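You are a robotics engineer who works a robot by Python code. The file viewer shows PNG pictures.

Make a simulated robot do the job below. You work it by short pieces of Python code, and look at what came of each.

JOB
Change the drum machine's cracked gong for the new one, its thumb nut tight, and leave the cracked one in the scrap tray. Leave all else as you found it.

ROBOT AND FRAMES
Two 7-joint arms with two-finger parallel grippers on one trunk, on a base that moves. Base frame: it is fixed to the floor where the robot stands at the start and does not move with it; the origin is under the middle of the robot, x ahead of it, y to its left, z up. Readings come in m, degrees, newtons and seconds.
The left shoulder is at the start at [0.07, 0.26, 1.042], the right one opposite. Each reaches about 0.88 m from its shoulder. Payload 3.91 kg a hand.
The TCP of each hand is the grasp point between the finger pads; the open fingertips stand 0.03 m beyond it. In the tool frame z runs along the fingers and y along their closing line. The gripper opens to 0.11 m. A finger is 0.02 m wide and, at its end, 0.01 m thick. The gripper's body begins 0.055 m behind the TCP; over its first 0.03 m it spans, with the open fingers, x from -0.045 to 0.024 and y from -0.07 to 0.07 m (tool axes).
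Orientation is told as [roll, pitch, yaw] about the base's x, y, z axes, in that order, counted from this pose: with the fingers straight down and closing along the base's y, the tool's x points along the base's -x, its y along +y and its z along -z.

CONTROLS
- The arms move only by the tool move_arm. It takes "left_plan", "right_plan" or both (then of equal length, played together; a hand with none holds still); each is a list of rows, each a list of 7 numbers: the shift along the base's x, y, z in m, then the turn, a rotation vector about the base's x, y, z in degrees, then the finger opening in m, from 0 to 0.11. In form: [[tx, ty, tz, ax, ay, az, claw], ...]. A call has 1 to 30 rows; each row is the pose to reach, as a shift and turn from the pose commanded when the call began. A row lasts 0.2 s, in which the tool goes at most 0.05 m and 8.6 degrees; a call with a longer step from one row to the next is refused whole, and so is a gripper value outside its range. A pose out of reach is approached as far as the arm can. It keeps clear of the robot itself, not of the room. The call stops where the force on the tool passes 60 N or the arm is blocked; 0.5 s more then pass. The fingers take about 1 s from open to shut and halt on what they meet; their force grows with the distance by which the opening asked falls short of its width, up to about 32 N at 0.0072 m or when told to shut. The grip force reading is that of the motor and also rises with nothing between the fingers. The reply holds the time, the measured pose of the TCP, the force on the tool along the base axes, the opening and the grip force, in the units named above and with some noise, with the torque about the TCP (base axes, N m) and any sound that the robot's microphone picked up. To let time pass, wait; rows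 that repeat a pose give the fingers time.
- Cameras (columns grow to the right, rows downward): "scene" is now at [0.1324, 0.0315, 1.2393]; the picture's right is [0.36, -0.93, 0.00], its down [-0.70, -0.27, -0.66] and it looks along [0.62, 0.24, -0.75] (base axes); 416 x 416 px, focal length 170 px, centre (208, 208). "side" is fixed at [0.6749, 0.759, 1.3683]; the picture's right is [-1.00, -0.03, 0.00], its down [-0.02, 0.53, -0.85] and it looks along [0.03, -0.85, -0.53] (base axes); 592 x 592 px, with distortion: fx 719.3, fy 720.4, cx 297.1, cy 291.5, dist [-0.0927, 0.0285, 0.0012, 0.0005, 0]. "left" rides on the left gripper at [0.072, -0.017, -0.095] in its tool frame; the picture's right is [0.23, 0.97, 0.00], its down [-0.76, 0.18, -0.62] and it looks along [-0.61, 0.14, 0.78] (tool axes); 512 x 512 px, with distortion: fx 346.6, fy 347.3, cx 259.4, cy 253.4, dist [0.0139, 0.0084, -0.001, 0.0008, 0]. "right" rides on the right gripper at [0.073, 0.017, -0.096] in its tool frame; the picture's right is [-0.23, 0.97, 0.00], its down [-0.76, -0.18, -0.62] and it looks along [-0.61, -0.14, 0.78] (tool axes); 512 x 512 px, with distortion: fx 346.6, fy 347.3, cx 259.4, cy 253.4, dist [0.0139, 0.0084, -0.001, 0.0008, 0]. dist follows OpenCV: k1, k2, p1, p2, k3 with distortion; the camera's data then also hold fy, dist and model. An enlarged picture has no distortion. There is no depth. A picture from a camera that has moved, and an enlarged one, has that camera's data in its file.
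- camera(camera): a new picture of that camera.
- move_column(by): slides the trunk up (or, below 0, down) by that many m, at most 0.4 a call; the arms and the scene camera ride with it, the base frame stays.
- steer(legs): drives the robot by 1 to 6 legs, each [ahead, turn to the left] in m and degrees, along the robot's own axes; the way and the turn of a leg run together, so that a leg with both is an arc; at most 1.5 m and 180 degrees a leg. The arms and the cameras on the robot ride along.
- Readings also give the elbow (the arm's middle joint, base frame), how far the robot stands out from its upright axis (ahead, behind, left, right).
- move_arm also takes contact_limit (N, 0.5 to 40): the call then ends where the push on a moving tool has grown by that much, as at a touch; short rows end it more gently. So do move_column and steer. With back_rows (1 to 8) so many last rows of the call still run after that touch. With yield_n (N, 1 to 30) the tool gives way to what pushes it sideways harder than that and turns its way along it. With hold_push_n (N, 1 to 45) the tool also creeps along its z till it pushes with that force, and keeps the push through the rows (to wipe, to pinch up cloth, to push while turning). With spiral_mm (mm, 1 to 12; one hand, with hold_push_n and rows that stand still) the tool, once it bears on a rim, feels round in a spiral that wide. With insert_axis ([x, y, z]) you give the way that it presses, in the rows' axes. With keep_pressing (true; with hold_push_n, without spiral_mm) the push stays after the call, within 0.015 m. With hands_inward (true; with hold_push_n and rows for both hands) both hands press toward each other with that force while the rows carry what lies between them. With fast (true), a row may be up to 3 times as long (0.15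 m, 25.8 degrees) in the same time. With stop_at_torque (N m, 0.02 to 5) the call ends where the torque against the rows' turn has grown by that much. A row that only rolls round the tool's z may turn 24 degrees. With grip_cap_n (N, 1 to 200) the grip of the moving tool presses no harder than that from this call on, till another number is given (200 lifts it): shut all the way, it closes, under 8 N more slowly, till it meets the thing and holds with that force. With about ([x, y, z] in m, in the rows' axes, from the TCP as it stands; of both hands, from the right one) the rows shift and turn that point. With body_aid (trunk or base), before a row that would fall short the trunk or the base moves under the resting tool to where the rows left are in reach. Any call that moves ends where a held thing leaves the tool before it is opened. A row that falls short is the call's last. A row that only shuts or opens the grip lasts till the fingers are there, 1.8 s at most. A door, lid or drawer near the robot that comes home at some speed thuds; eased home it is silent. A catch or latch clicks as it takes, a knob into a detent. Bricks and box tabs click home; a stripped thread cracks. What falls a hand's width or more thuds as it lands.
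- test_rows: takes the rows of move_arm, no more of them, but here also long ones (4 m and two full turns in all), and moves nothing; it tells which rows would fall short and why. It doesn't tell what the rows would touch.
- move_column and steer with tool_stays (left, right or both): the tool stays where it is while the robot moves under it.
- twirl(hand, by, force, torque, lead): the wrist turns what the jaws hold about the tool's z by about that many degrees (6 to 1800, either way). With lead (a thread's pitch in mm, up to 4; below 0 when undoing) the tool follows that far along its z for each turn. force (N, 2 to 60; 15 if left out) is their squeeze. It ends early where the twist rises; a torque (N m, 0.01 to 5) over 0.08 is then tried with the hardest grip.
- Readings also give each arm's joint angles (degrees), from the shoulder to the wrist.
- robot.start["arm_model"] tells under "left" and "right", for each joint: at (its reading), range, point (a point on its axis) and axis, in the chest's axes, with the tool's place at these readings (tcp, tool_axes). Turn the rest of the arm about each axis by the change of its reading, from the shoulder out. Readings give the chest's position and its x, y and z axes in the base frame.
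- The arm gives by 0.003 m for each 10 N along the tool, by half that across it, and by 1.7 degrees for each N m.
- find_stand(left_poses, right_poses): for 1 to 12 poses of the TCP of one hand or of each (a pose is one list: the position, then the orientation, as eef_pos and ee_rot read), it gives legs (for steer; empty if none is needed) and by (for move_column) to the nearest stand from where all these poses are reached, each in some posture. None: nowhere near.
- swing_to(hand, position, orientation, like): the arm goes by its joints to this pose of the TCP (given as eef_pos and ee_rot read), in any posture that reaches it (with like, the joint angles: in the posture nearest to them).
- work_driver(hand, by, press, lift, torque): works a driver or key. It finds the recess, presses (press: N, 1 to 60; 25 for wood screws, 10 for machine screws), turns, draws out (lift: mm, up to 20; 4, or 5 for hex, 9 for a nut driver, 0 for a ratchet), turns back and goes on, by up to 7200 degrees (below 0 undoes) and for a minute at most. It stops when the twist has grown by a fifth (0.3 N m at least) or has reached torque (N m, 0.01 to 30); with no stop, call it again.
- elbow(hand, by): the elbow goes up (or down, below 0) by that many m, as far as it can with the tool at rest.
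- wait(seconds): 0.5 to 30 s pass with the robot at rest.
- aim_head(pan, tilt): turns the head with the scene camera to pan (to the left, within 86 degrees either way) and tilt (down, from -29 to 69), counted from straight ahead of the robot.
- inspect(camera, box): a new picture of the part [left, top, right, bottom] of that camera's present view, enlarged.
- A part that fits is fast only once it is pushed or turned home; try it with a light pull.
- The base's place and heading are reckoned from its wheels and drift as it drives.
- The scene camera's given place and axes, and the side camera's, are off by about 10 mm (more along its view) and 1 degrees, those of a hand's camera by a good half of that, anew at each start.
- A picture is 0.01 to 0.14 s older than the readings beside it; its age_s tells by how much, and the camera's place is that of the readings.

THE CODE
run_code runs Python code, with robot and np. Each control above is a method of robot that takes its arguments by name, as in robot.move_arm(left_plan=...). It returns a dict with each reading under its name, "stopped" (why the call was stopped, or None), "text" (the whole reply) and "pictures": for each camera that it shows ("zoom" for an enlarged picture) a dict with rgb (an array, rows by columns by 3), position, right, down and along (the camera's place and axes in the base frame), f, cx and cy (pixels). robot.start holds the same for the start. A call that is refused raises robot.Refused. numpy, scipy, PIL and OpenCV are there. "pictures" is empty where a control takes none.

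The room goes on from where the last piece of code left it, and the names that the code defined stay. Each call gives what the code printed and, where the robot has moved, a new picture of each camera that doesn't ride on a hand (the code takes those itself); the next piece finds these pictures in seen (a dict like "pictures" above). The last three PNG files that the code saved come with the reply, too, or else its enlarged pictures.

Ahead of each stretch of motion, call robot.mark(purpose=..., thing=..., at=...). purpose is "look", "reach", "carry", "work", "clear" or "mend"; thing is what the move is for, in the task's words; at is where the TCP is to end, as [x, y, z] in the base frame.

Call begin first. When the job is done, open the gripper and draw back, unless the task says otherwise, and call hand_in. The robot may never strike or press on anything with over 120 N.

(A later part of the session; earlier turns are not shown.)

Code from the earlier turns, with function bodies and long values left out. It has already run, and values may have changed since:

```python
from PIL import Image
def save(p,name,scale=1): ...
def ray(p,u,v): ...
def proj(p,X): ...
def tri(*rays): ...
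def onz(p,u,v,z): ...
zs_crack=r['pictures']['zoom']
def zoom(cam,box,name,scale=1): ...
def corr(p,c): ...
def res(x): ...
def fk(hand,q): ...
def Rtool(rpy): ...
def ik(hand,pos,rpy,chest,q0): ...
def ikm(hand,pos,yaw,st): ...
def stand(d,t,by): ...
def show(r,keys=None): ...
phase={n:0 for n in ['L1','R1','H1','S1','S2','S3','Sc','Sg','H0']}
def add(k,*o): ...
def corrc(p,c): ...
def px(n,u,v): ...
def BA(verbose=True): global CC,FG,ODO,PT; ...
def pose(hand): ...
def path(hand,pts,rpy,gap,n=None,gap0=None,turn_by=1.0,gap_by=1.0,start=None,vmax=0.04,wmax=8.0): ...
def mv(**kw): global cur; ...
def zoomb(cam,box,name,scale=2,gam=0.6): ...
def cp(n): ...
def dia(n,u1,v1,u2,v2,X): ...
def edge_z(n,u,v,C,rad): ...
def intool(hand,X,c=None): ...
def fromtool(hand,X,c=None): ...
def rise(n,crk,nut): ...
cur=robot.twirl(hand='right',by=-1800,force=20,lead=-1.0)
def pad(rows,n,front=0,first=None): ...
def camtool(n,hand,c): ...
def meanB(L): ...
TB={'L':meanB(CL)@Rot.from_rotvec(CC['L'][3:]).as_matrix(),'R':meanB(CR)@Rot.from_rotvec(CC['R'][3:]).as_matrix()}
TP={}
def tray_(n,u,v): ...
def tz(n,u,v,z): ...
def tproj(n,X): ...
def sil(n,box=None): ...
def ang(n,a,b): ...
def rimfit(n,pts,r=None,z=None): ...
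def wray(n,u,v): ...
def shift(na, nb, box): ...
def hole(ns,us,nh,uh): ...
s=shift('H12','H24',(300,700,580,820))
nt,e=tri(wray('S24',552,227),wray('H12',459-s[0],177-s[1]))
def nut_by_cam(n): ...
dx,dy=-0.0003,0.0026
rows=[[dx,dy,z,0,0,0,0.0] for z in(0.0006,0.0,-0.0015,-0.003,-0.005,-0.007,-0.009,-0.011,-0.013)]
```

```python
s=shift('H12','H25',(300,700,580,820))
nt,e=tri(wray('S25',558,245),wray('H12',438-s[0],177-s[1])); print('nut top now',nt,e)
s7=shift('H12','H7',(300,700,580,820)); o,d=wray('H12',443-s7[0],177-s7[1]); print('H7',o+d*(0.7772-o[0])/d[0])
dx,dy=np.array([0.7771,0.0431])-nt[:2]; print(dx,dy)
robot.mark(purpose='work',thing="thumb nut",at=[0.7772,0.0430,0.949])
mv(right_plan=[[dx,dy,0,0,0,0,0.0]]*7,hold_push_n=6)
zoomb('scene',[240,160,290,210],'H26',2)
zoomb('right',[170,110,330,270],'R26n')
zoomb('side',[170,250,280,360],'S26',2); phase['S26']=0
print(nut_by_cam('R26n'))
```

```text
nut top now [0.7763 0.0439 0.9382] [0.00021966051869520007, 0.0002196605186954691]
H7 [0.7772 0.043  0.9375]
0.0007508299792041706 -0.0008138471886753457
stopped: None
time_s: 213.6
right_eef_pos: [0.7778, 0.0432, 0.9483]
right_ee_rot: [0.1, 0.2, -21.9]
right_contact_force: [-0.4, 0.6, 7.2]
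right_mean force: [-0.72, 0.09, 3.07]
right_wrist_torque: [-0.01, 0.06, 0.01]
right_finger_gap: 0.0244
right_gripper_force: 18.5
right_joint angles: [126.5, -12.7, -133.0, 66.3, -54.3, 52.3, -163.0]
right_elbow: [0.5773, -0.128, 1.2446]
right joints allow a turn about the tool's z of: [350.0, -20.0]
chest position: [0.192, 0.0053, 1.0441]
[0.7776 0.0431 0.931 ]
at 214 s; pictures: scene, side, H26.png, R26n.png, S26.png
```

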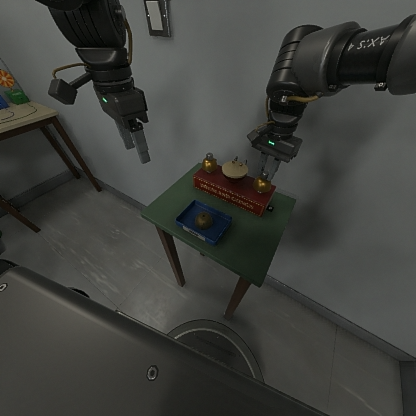

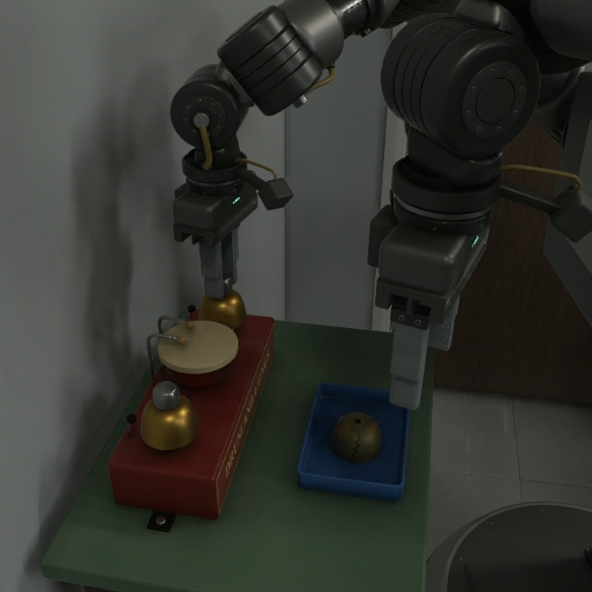

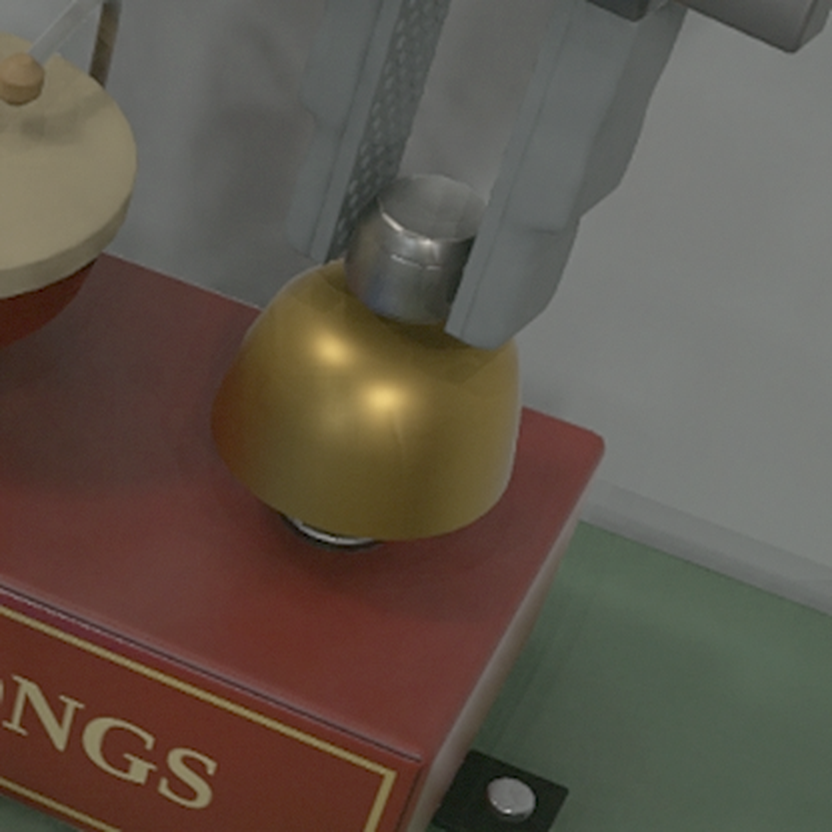

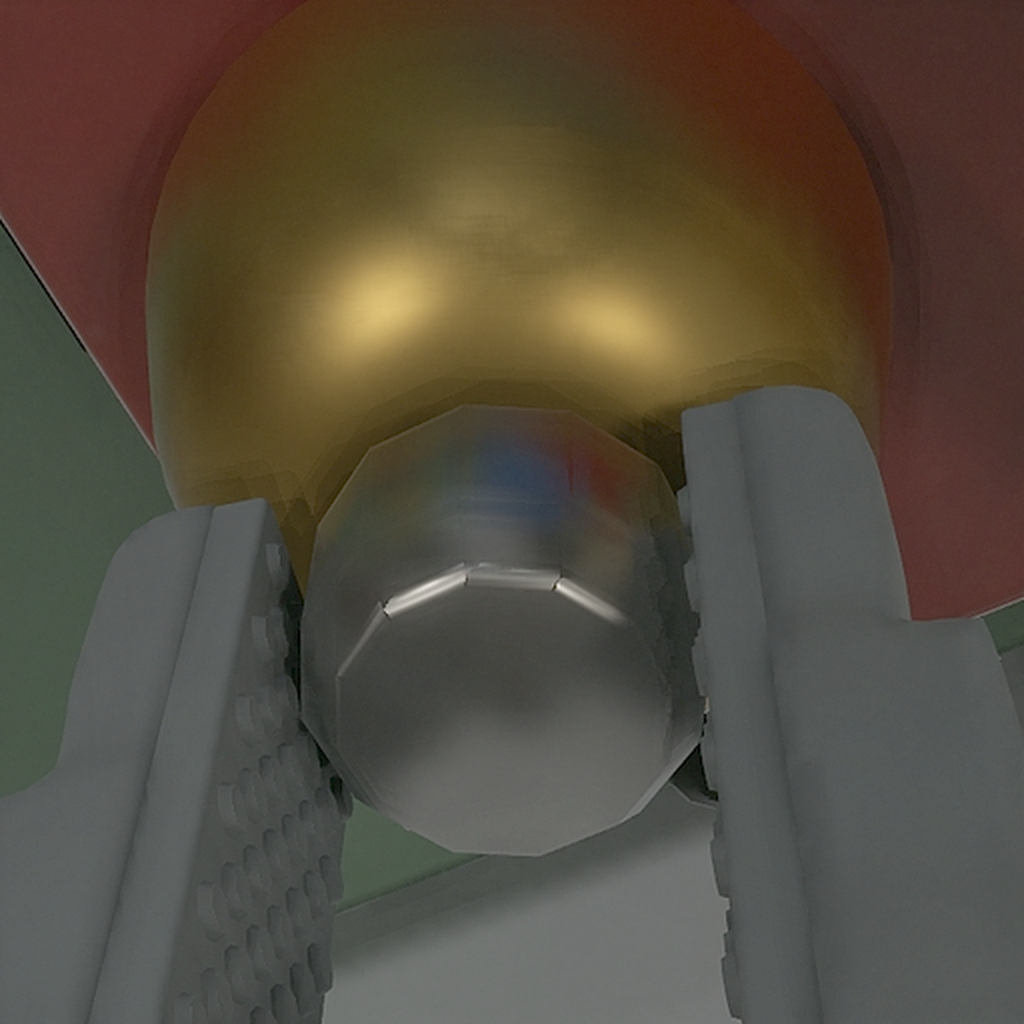

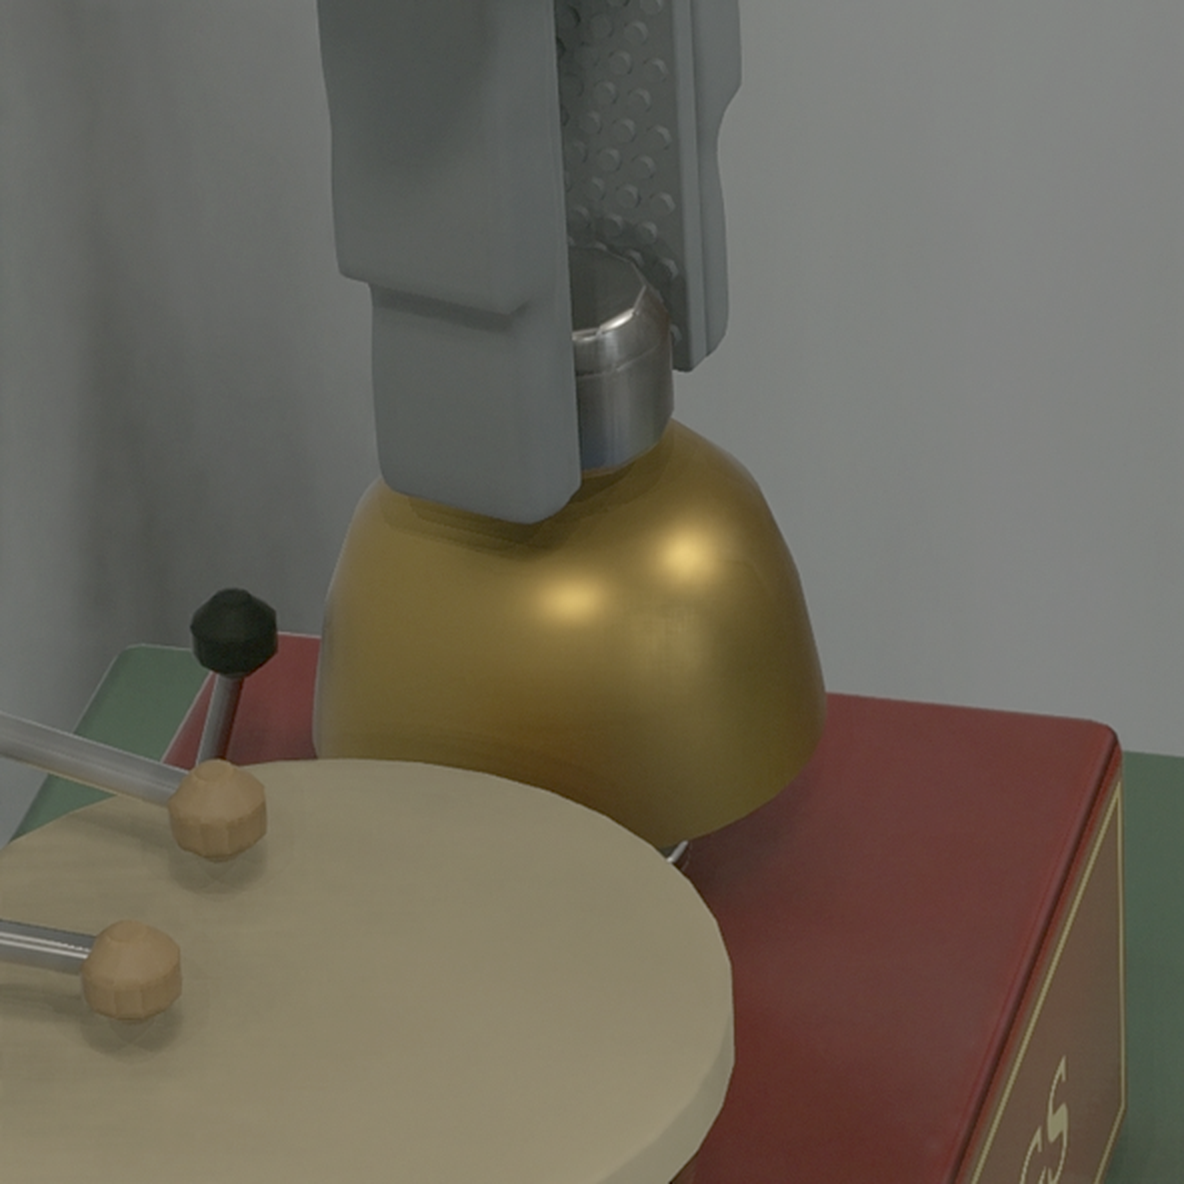

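```python
robot.mark(purpose='work',thing="thumb nut",at=[0.7772,0.0430,0.9445])
mv(right_plan=[[0,0,0.0004,0,0,-6,0.0],[0,0,0.001,0,0,-13,0.0],[0,0,0.0015,0,0,-18,0.0]],stop_at_torque=0.15)
if cur['stopped'] is None:
    cur=robot.twirl(hand='right',by=1800,force=20,torque=0.4,lead=1.0)
    print(cur['stopped']); print(cur['text'])
zoomb('scene',[240,160,290,210],'H27',2)
zoomb('right',[170,110,330,270],'R27n')
zoomb('side',[170,250,280,360],'S27',2); phase['S27']=0
```

```text
stopped: None
time_s: 214.7
right_eef_pos: [0.7778, 0.0431, 0.9483]
right_ee_rot: [0.0, 0.1, -39.9]
right_contact_force: [-2.4, -2.1, 2.1]
right_wrist_torque: [-0.01, -0.04, -0.02]
right_finger_gap: 0.0244
right_gripper_force: 18.7
right_joint angles: [125.1, -12.4, -129.9, 64.4, -59.8, 50.8, -148.9]
right_elbow: [0.5806, -0.1297, 1.2344]
right joints allow a turn about the tool's z of: [330.0, -40.0]
chest position: [0.192, 0.005, 1.044]
None
time_s: 274.3
left_eef_pos: [0.5891, 0.3324, 1.0574]
left_ee_rot: [0.2, -0.1, -25.1]
left_contact_force: [0.8, -0.1, 0.0]
left_mean force: [-0.18, -0.09, -0.09]
left_wrist_torque: [-0.03, -0.04, -0.04]
left_finger_gap: 0.068
left_gripper_force: 0.0
left_joint angles: [153.8, 38.4, -125.5, 117.8, -77.4, 45.3, 130.8]
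left_elbow: [0.3918, 0.4902, 1.3164]
right_eef_pos: [0.7766, 0.0443, 0.9466]
right_ee_rot: [-0.3, -0.2, 10.0]
right_contact_force: [0.0, 0.8, -0.6]
right_mean force: [-0.32, -0.01, -0.2]
right_wrist_torque: [0.01, -0.03, 0.02]
right_finger_gap: 0.0383
right_gripper_force: 0.0
right_joint angles: [116.7, -11.7, -112.0, 53.5, -84.8, 36.8, 144.7]
right_elbow: [0.5999, -0.1265, 1.1972]
trunk travel left (down, up): [-0.554, 0.386]
robot x, y, heading: [0.1912, 0.005, 2.9]
stands out: [0.638, 0.284, 0.555, 0.327]
chest position: [0.1932, 0.005, 1.0442]
chest axes: [[0.9987, 0.0513, -0.0002], [-0.0513, 0.9987, -0.0002], [0.0002, 0.0002, 1.0]]
head pan, tilt: [20.9, 48.8]
fingers rolled: 1210.0
strokes: 7
at 274 s; pictures: scene, side, H27.png, R27n.png, S27.png
```

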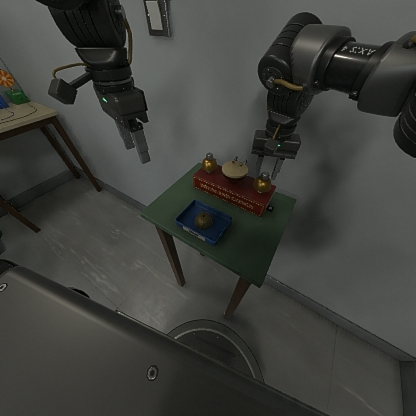

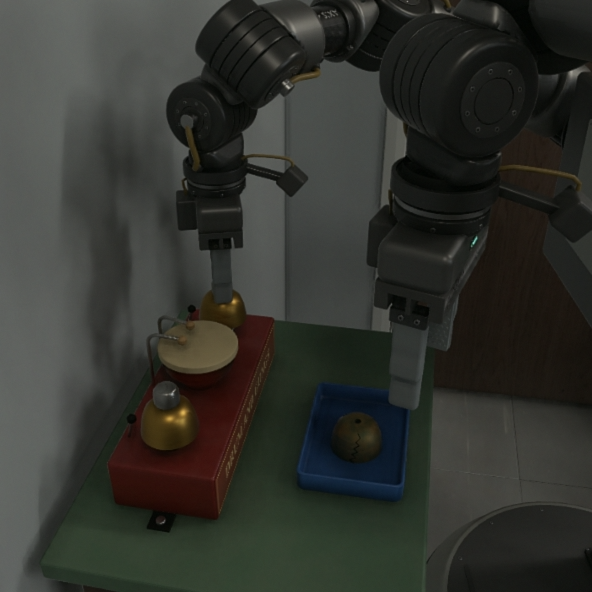

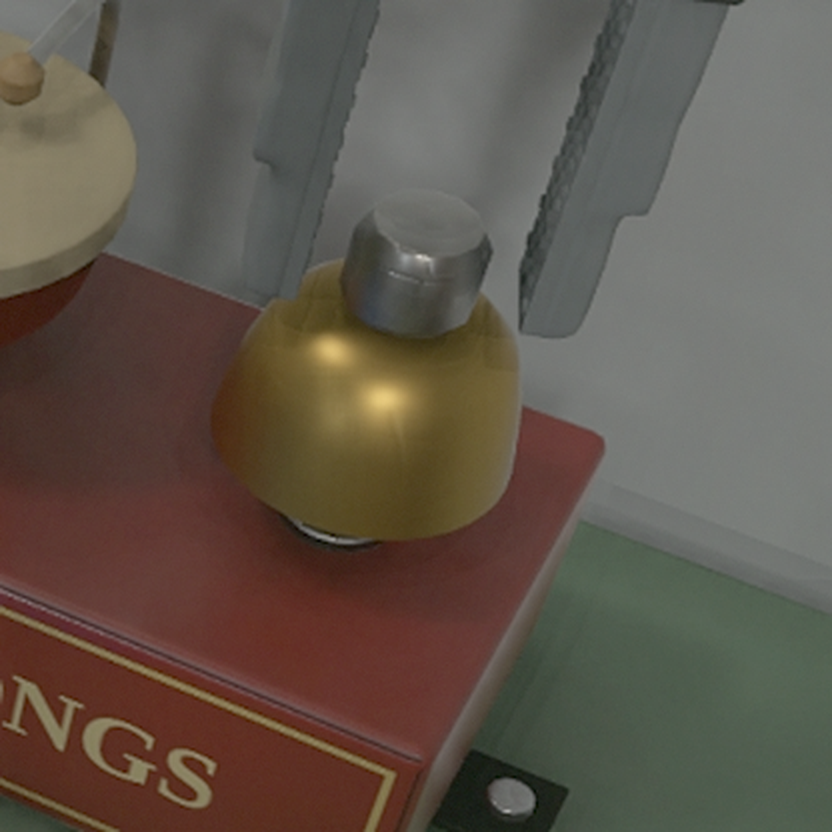

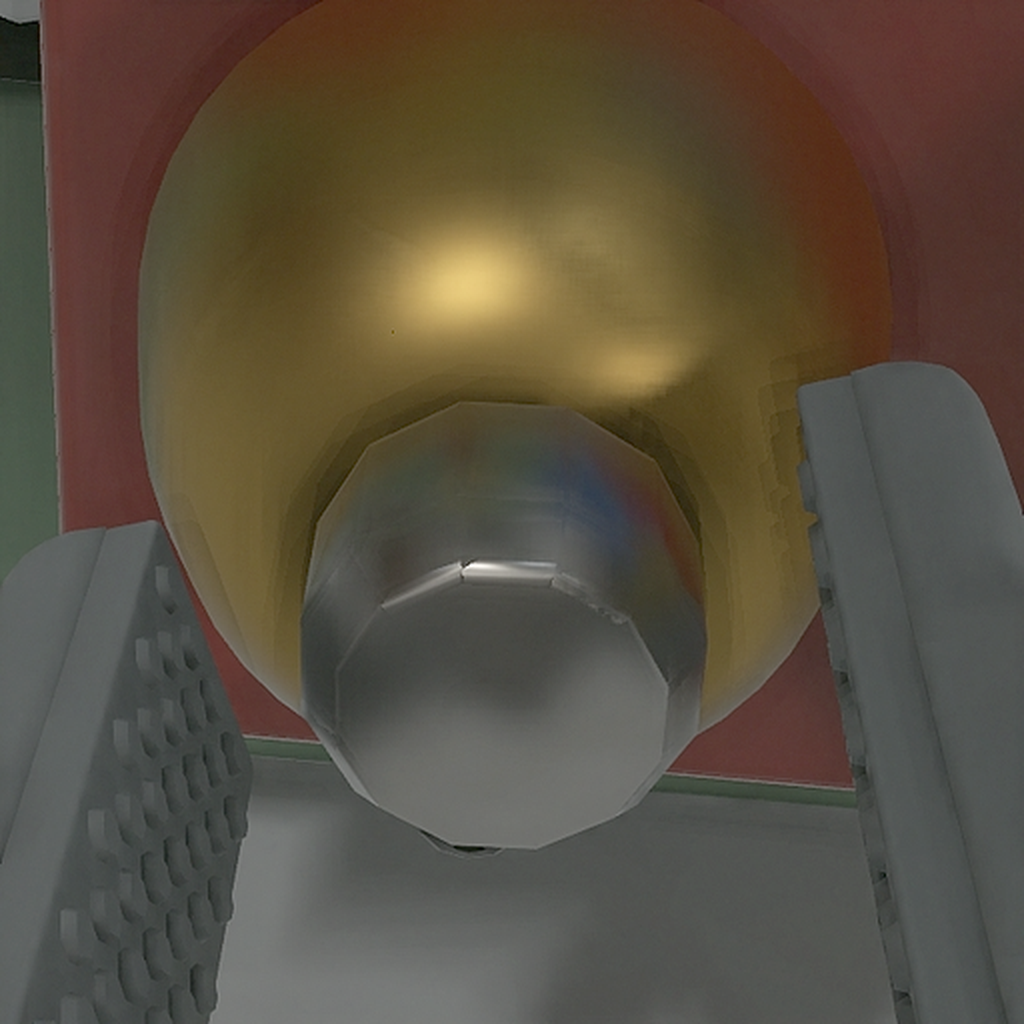

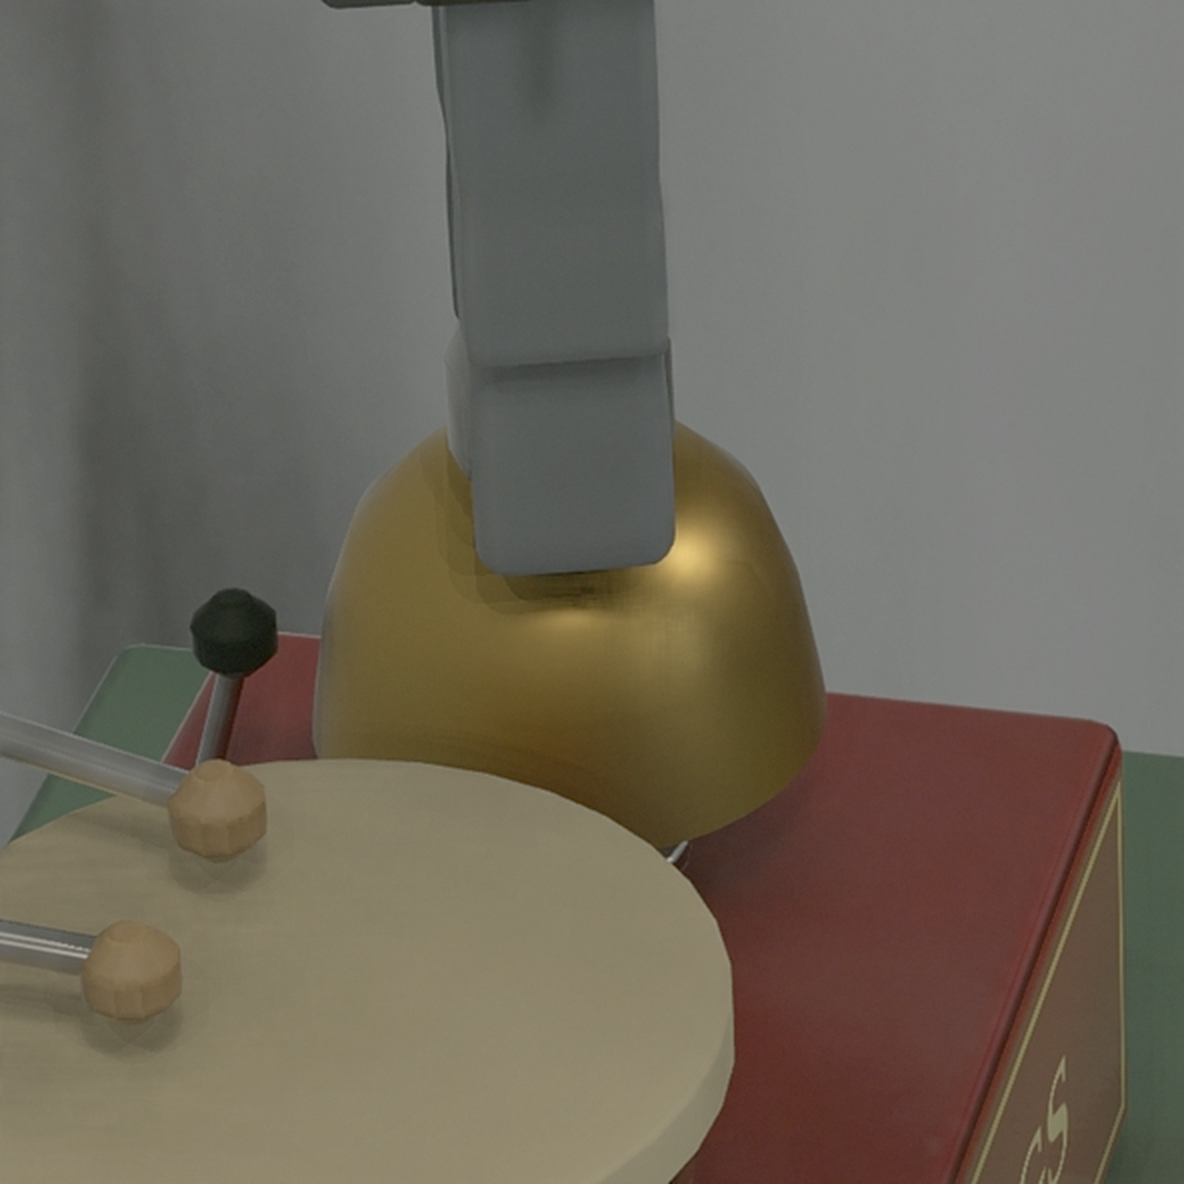

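```python
s=shift('H12','H27',(300,700,580,820)); o,d=wray('H12',428-s[0],222-s[1]); print('nut top',o+d*(0.7772-o[0])/d[0])
robot.mark(purpose='work',thing="thumb nut",at=[0.7772,0.0435,0.9455])
cur=robot.twirl(hand='right',by=720,force=20,torque=0.4,lead=1.0)
print(cur['stopped']); print(cur['text'])
zoomb('scene',[240,160,290,210],'H28',2)
zoomb('right',[170,110,330,270],'R28n')
zoomb('side',[170,250,280,360],'S28',2); phase['S28']=0
```

```text
nut top [0.7772 0.0431 0.9282]
the twist at the wrist rose to the torque asked for
time_s: 308.8
left_eef_pos: [0.5891, 0.3324, 1.0574]
left_ee_rot: [0.2, -0.1, -25.1]
left_contact_force: [0.3, -0.8, -0.8]
left_mean force: [-0.13, -0.05, -0.03]
left_wrist_torque: [0.01, 0.0, 0.01]
left_finger_gap: 0.068
left_gripper_force: 0.1
left_joint angles: [153.8, 38.4, -125.5, 117.8, -77.4, 45.3, 130.8]
left_elbow: [0.3918, 0.4902, 1.3164]
right_eef_pos: [0.7779, 0.044, 0.9443]
right_ee_rot: [-0.3, 0.2, 103.2]
right_contact_force: [0.0, 0.1, -0.3]
right_mean force: [-0.18, -0.19, 0.02]
right_wrist_torque: [-0.01, -0.01, 0.03]
right_finger_gap: 0.0383
right_gripper_force: 0.1
right_joint angles: [120.7, -11.5, -120.9, 60.2, -72.9, 43.8, 59.8]
right_elbow: [0.5926, -0.1339, 1.2178]
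trunk travel left (down, up): [-0.554, 0.386]
robot x, y, heading: [0.1912, 0.005, 2.9]
stands out: [0.645, 0.284, 0.555, 0.327]
chest position: [0.1932, 0.0051, 1.0442]
chest axes: [[0.9987, 0.0513, -0.0002], [-0.0513, 0.9987, -0.0002], [0.0002, 0.0002, 1.0]]
head pan, tilt: [20.9, 48.8]
fingers rolled: 260.0
strokes: 4
stopped: the twist at the wrist rose to the torque asked for
at 309 s; pictures: scene, side, H28.png, R28n.png, S28.png
```

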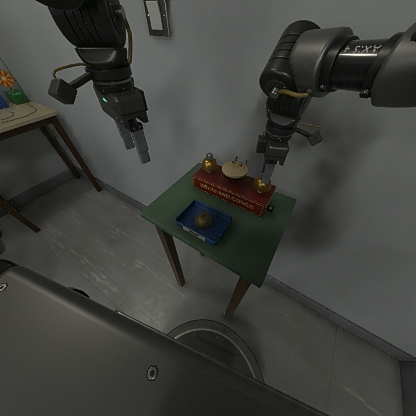

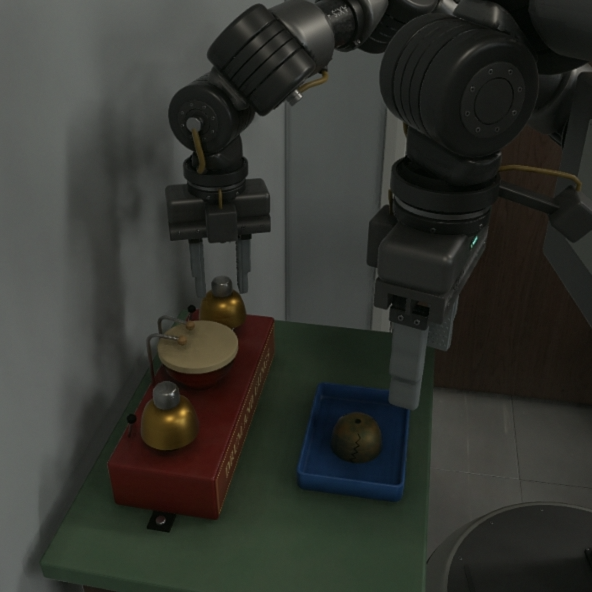

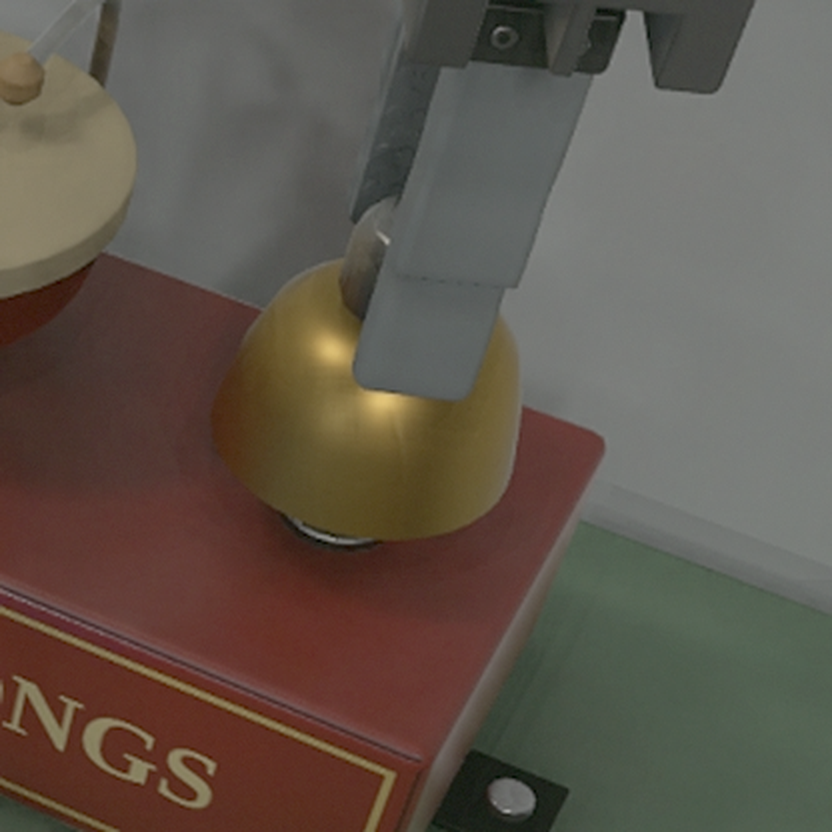

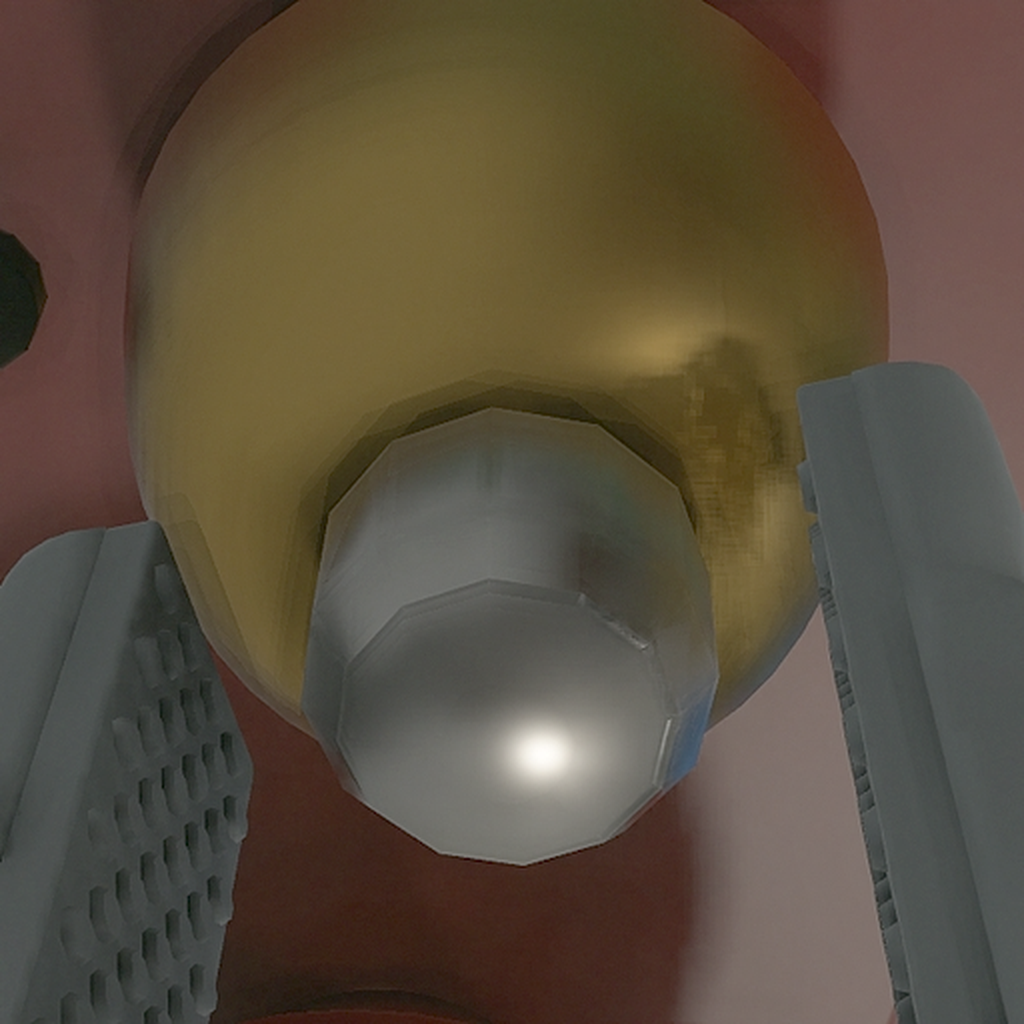

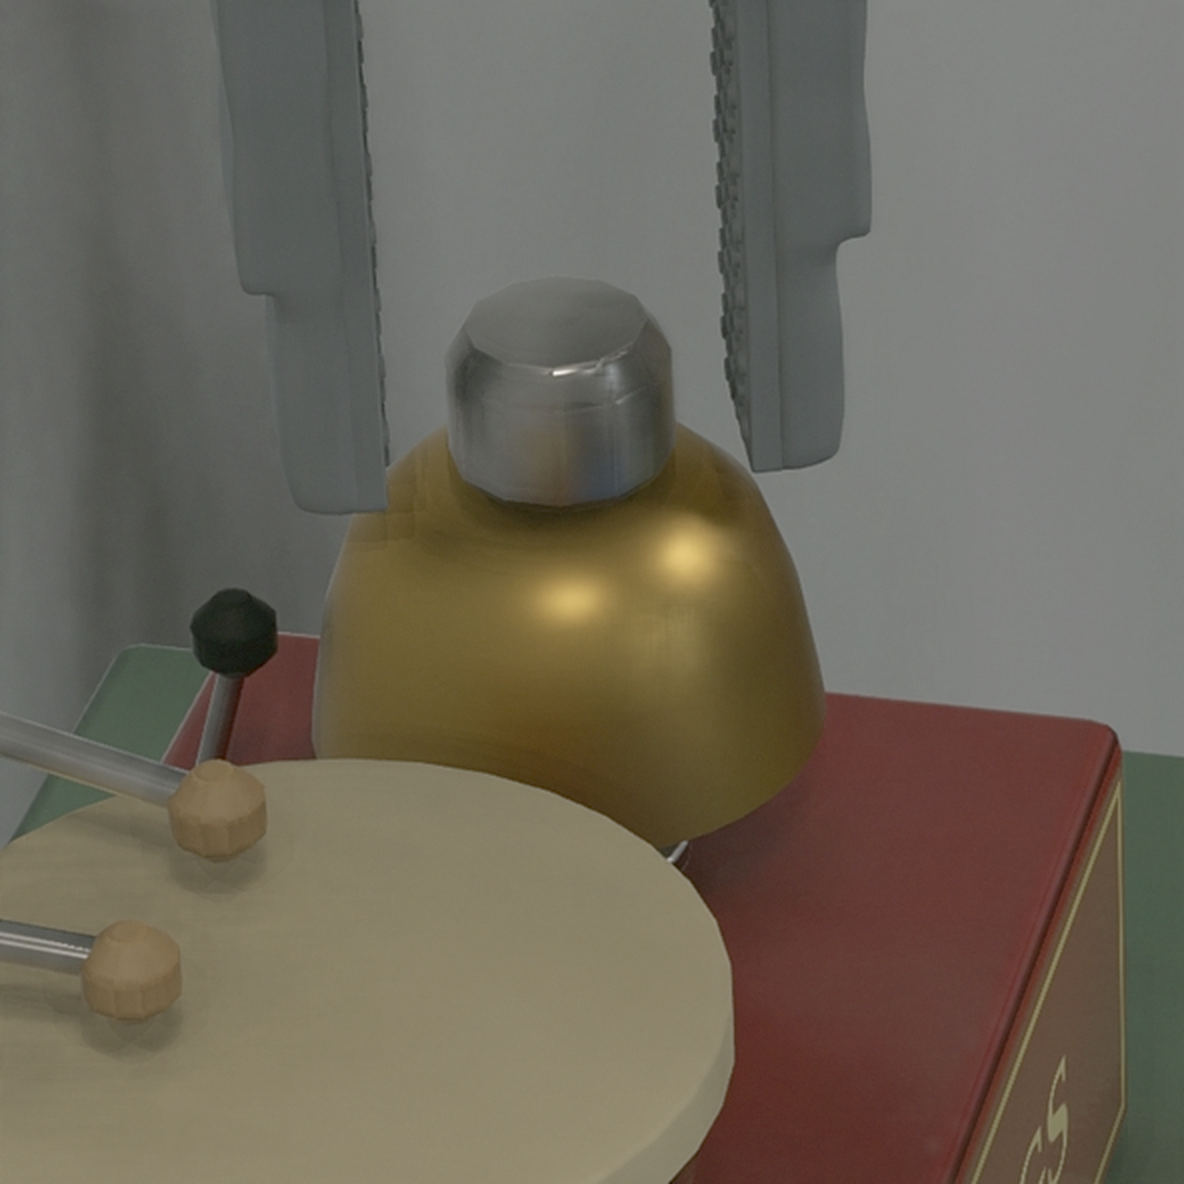

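```python
p=robot.inspect(camera='side',box=[170,260,280,370])['pictures']['zoom']
a=np.hstack([zs_crack['rgb'],p['rgb']]); a=(255*(a/255.)**0.6).astype(np.uint8)
for y in (84,198): a[y,::4]=[255,0,0]
Image.fromarray(a).save('cmp.png')
pR,eR=pose('right')
rows=path('right',[pR+[0,0,0.035],[0.745,0.01,1.02],[0.60,-0.12,1.07]],[0,0,103],0.09,n=10)
print(np.array(rows)[:,:3]+pR); print(robot.test_rows(right_plan=rows)['text'])
```

```text
[[ 0.7779  0.044   0.9546]
 [ 0.7778  0.0439  0.9812]
 [ 0.7604  0.0256  1.0084]
 [ 0.7363  0.0015  1.0256]
 [ 0.7127 -0.0209  1.0394]
 [ 0.6875 -0.0442  1.0516]
 [ 0.6604 -0.0684  1.0613]
 [ 0.6313 -0.0936  1.0677]
 [ 0.608  -0.1133  1.0698]
 [ 0.6    -0.12    1.07  ]]
every row is in reach
at 309 s; pictures: scene, side, cmp.png
```

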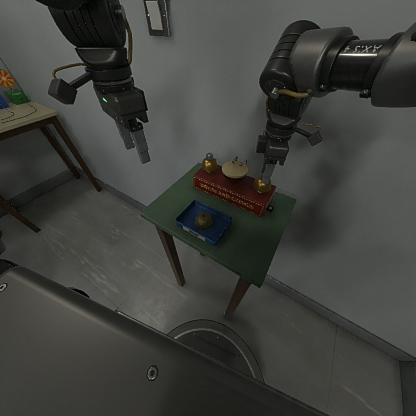

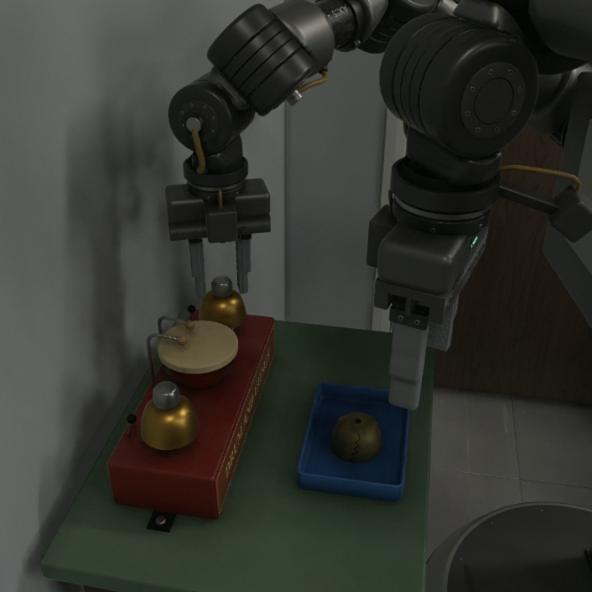

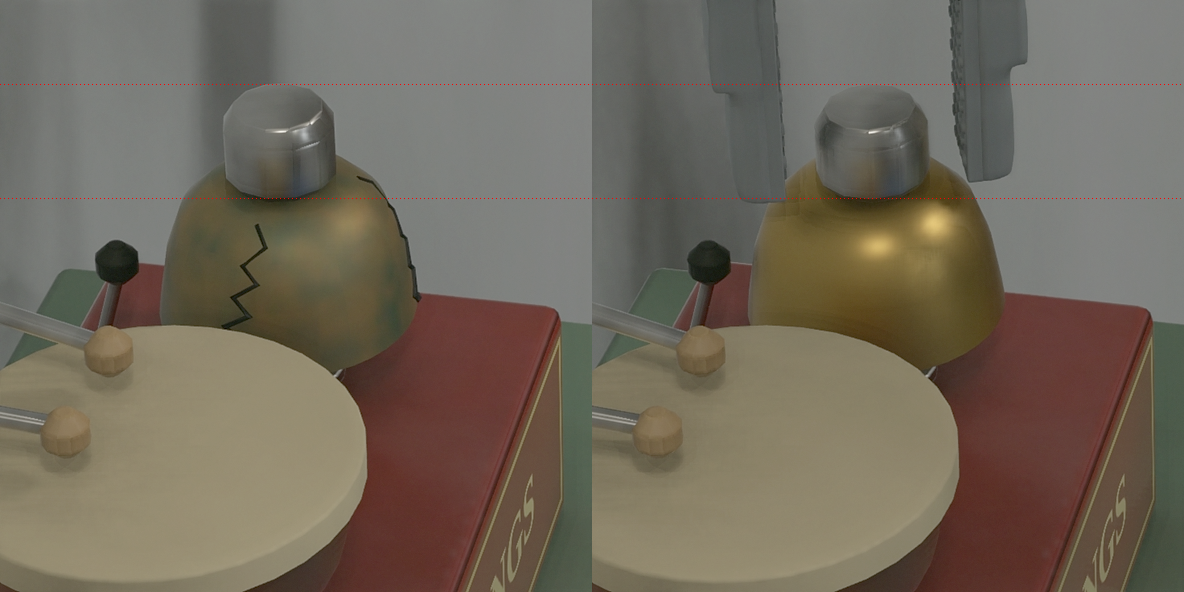

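```python
robot.mark(purpose='clear',thing="thumb nut",at=[0.60,-0.12,1.07])
mv(right_plan=rows)
zoomb('scene',[165,135,305,275],'H29',2.5)
zoomb('side',[90,260,430,600-8],'S29',1.5)
```

```text
stopped: None
time_s: 311.2
right_eef_pos: [0.5987, -0.1209, 1.0726]
right_ee_rot: [0.1, -0.3, 103.1]
right_contact_force: [-0.5, 0.1, 0.3]
right_wrist_torque: [0.0, 0.06, 0.01]
right_finger_gap: 0.0904
right_gripper_force: 0.0
right_joint angles: [148.0, 22.0, -109.9, 115.9, -68.2, 49.4, 83.9]
right_elbow: [0.4807, -0.3552, 1.3437]
right joints allow a turn about the tool's z of: [90.0, -260.0]
chest position: [0.1933, 0.0052, 1.0438]
at 311 s; pictures: scene, side, H29.png, S29.png
```

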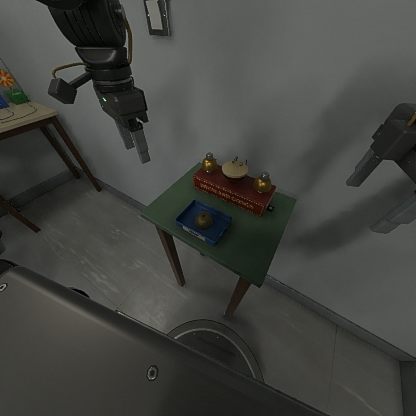

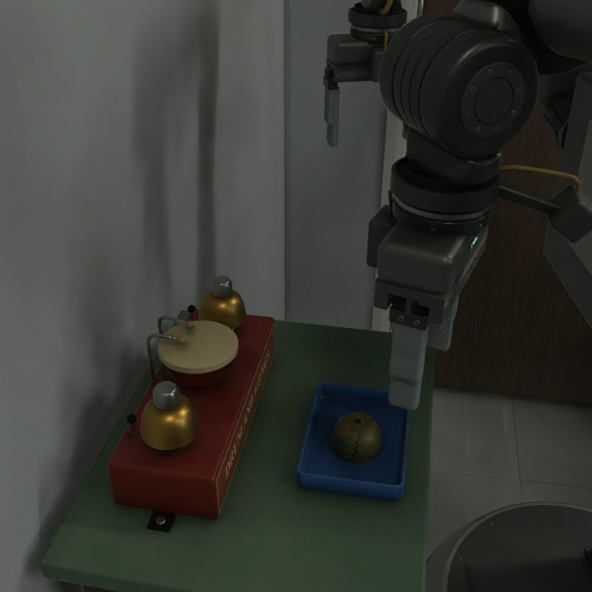

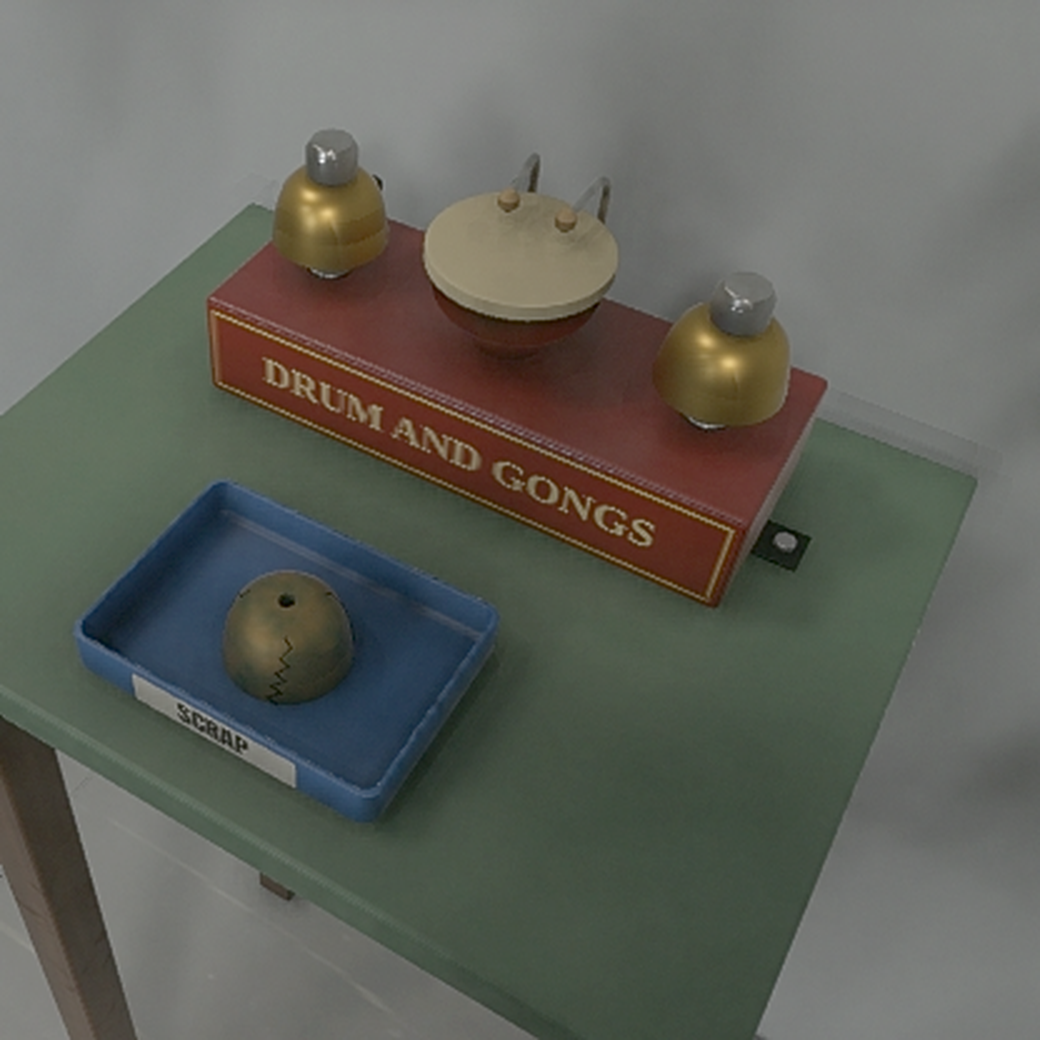

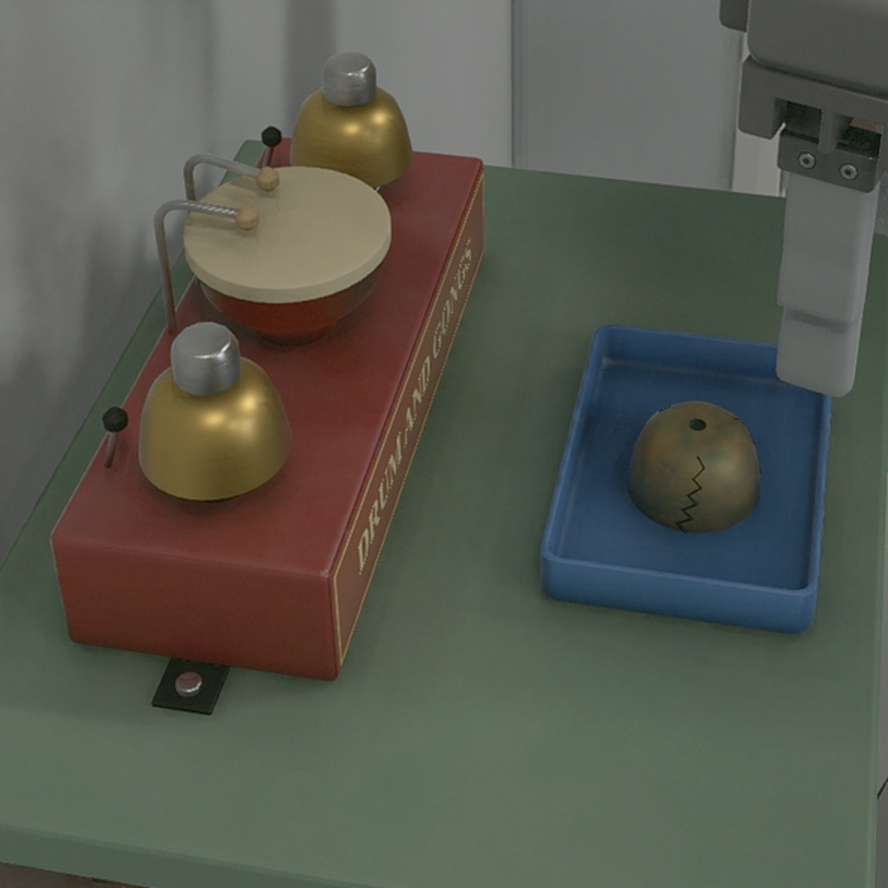

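Request:
hand_in()

```text
Handed in.
```

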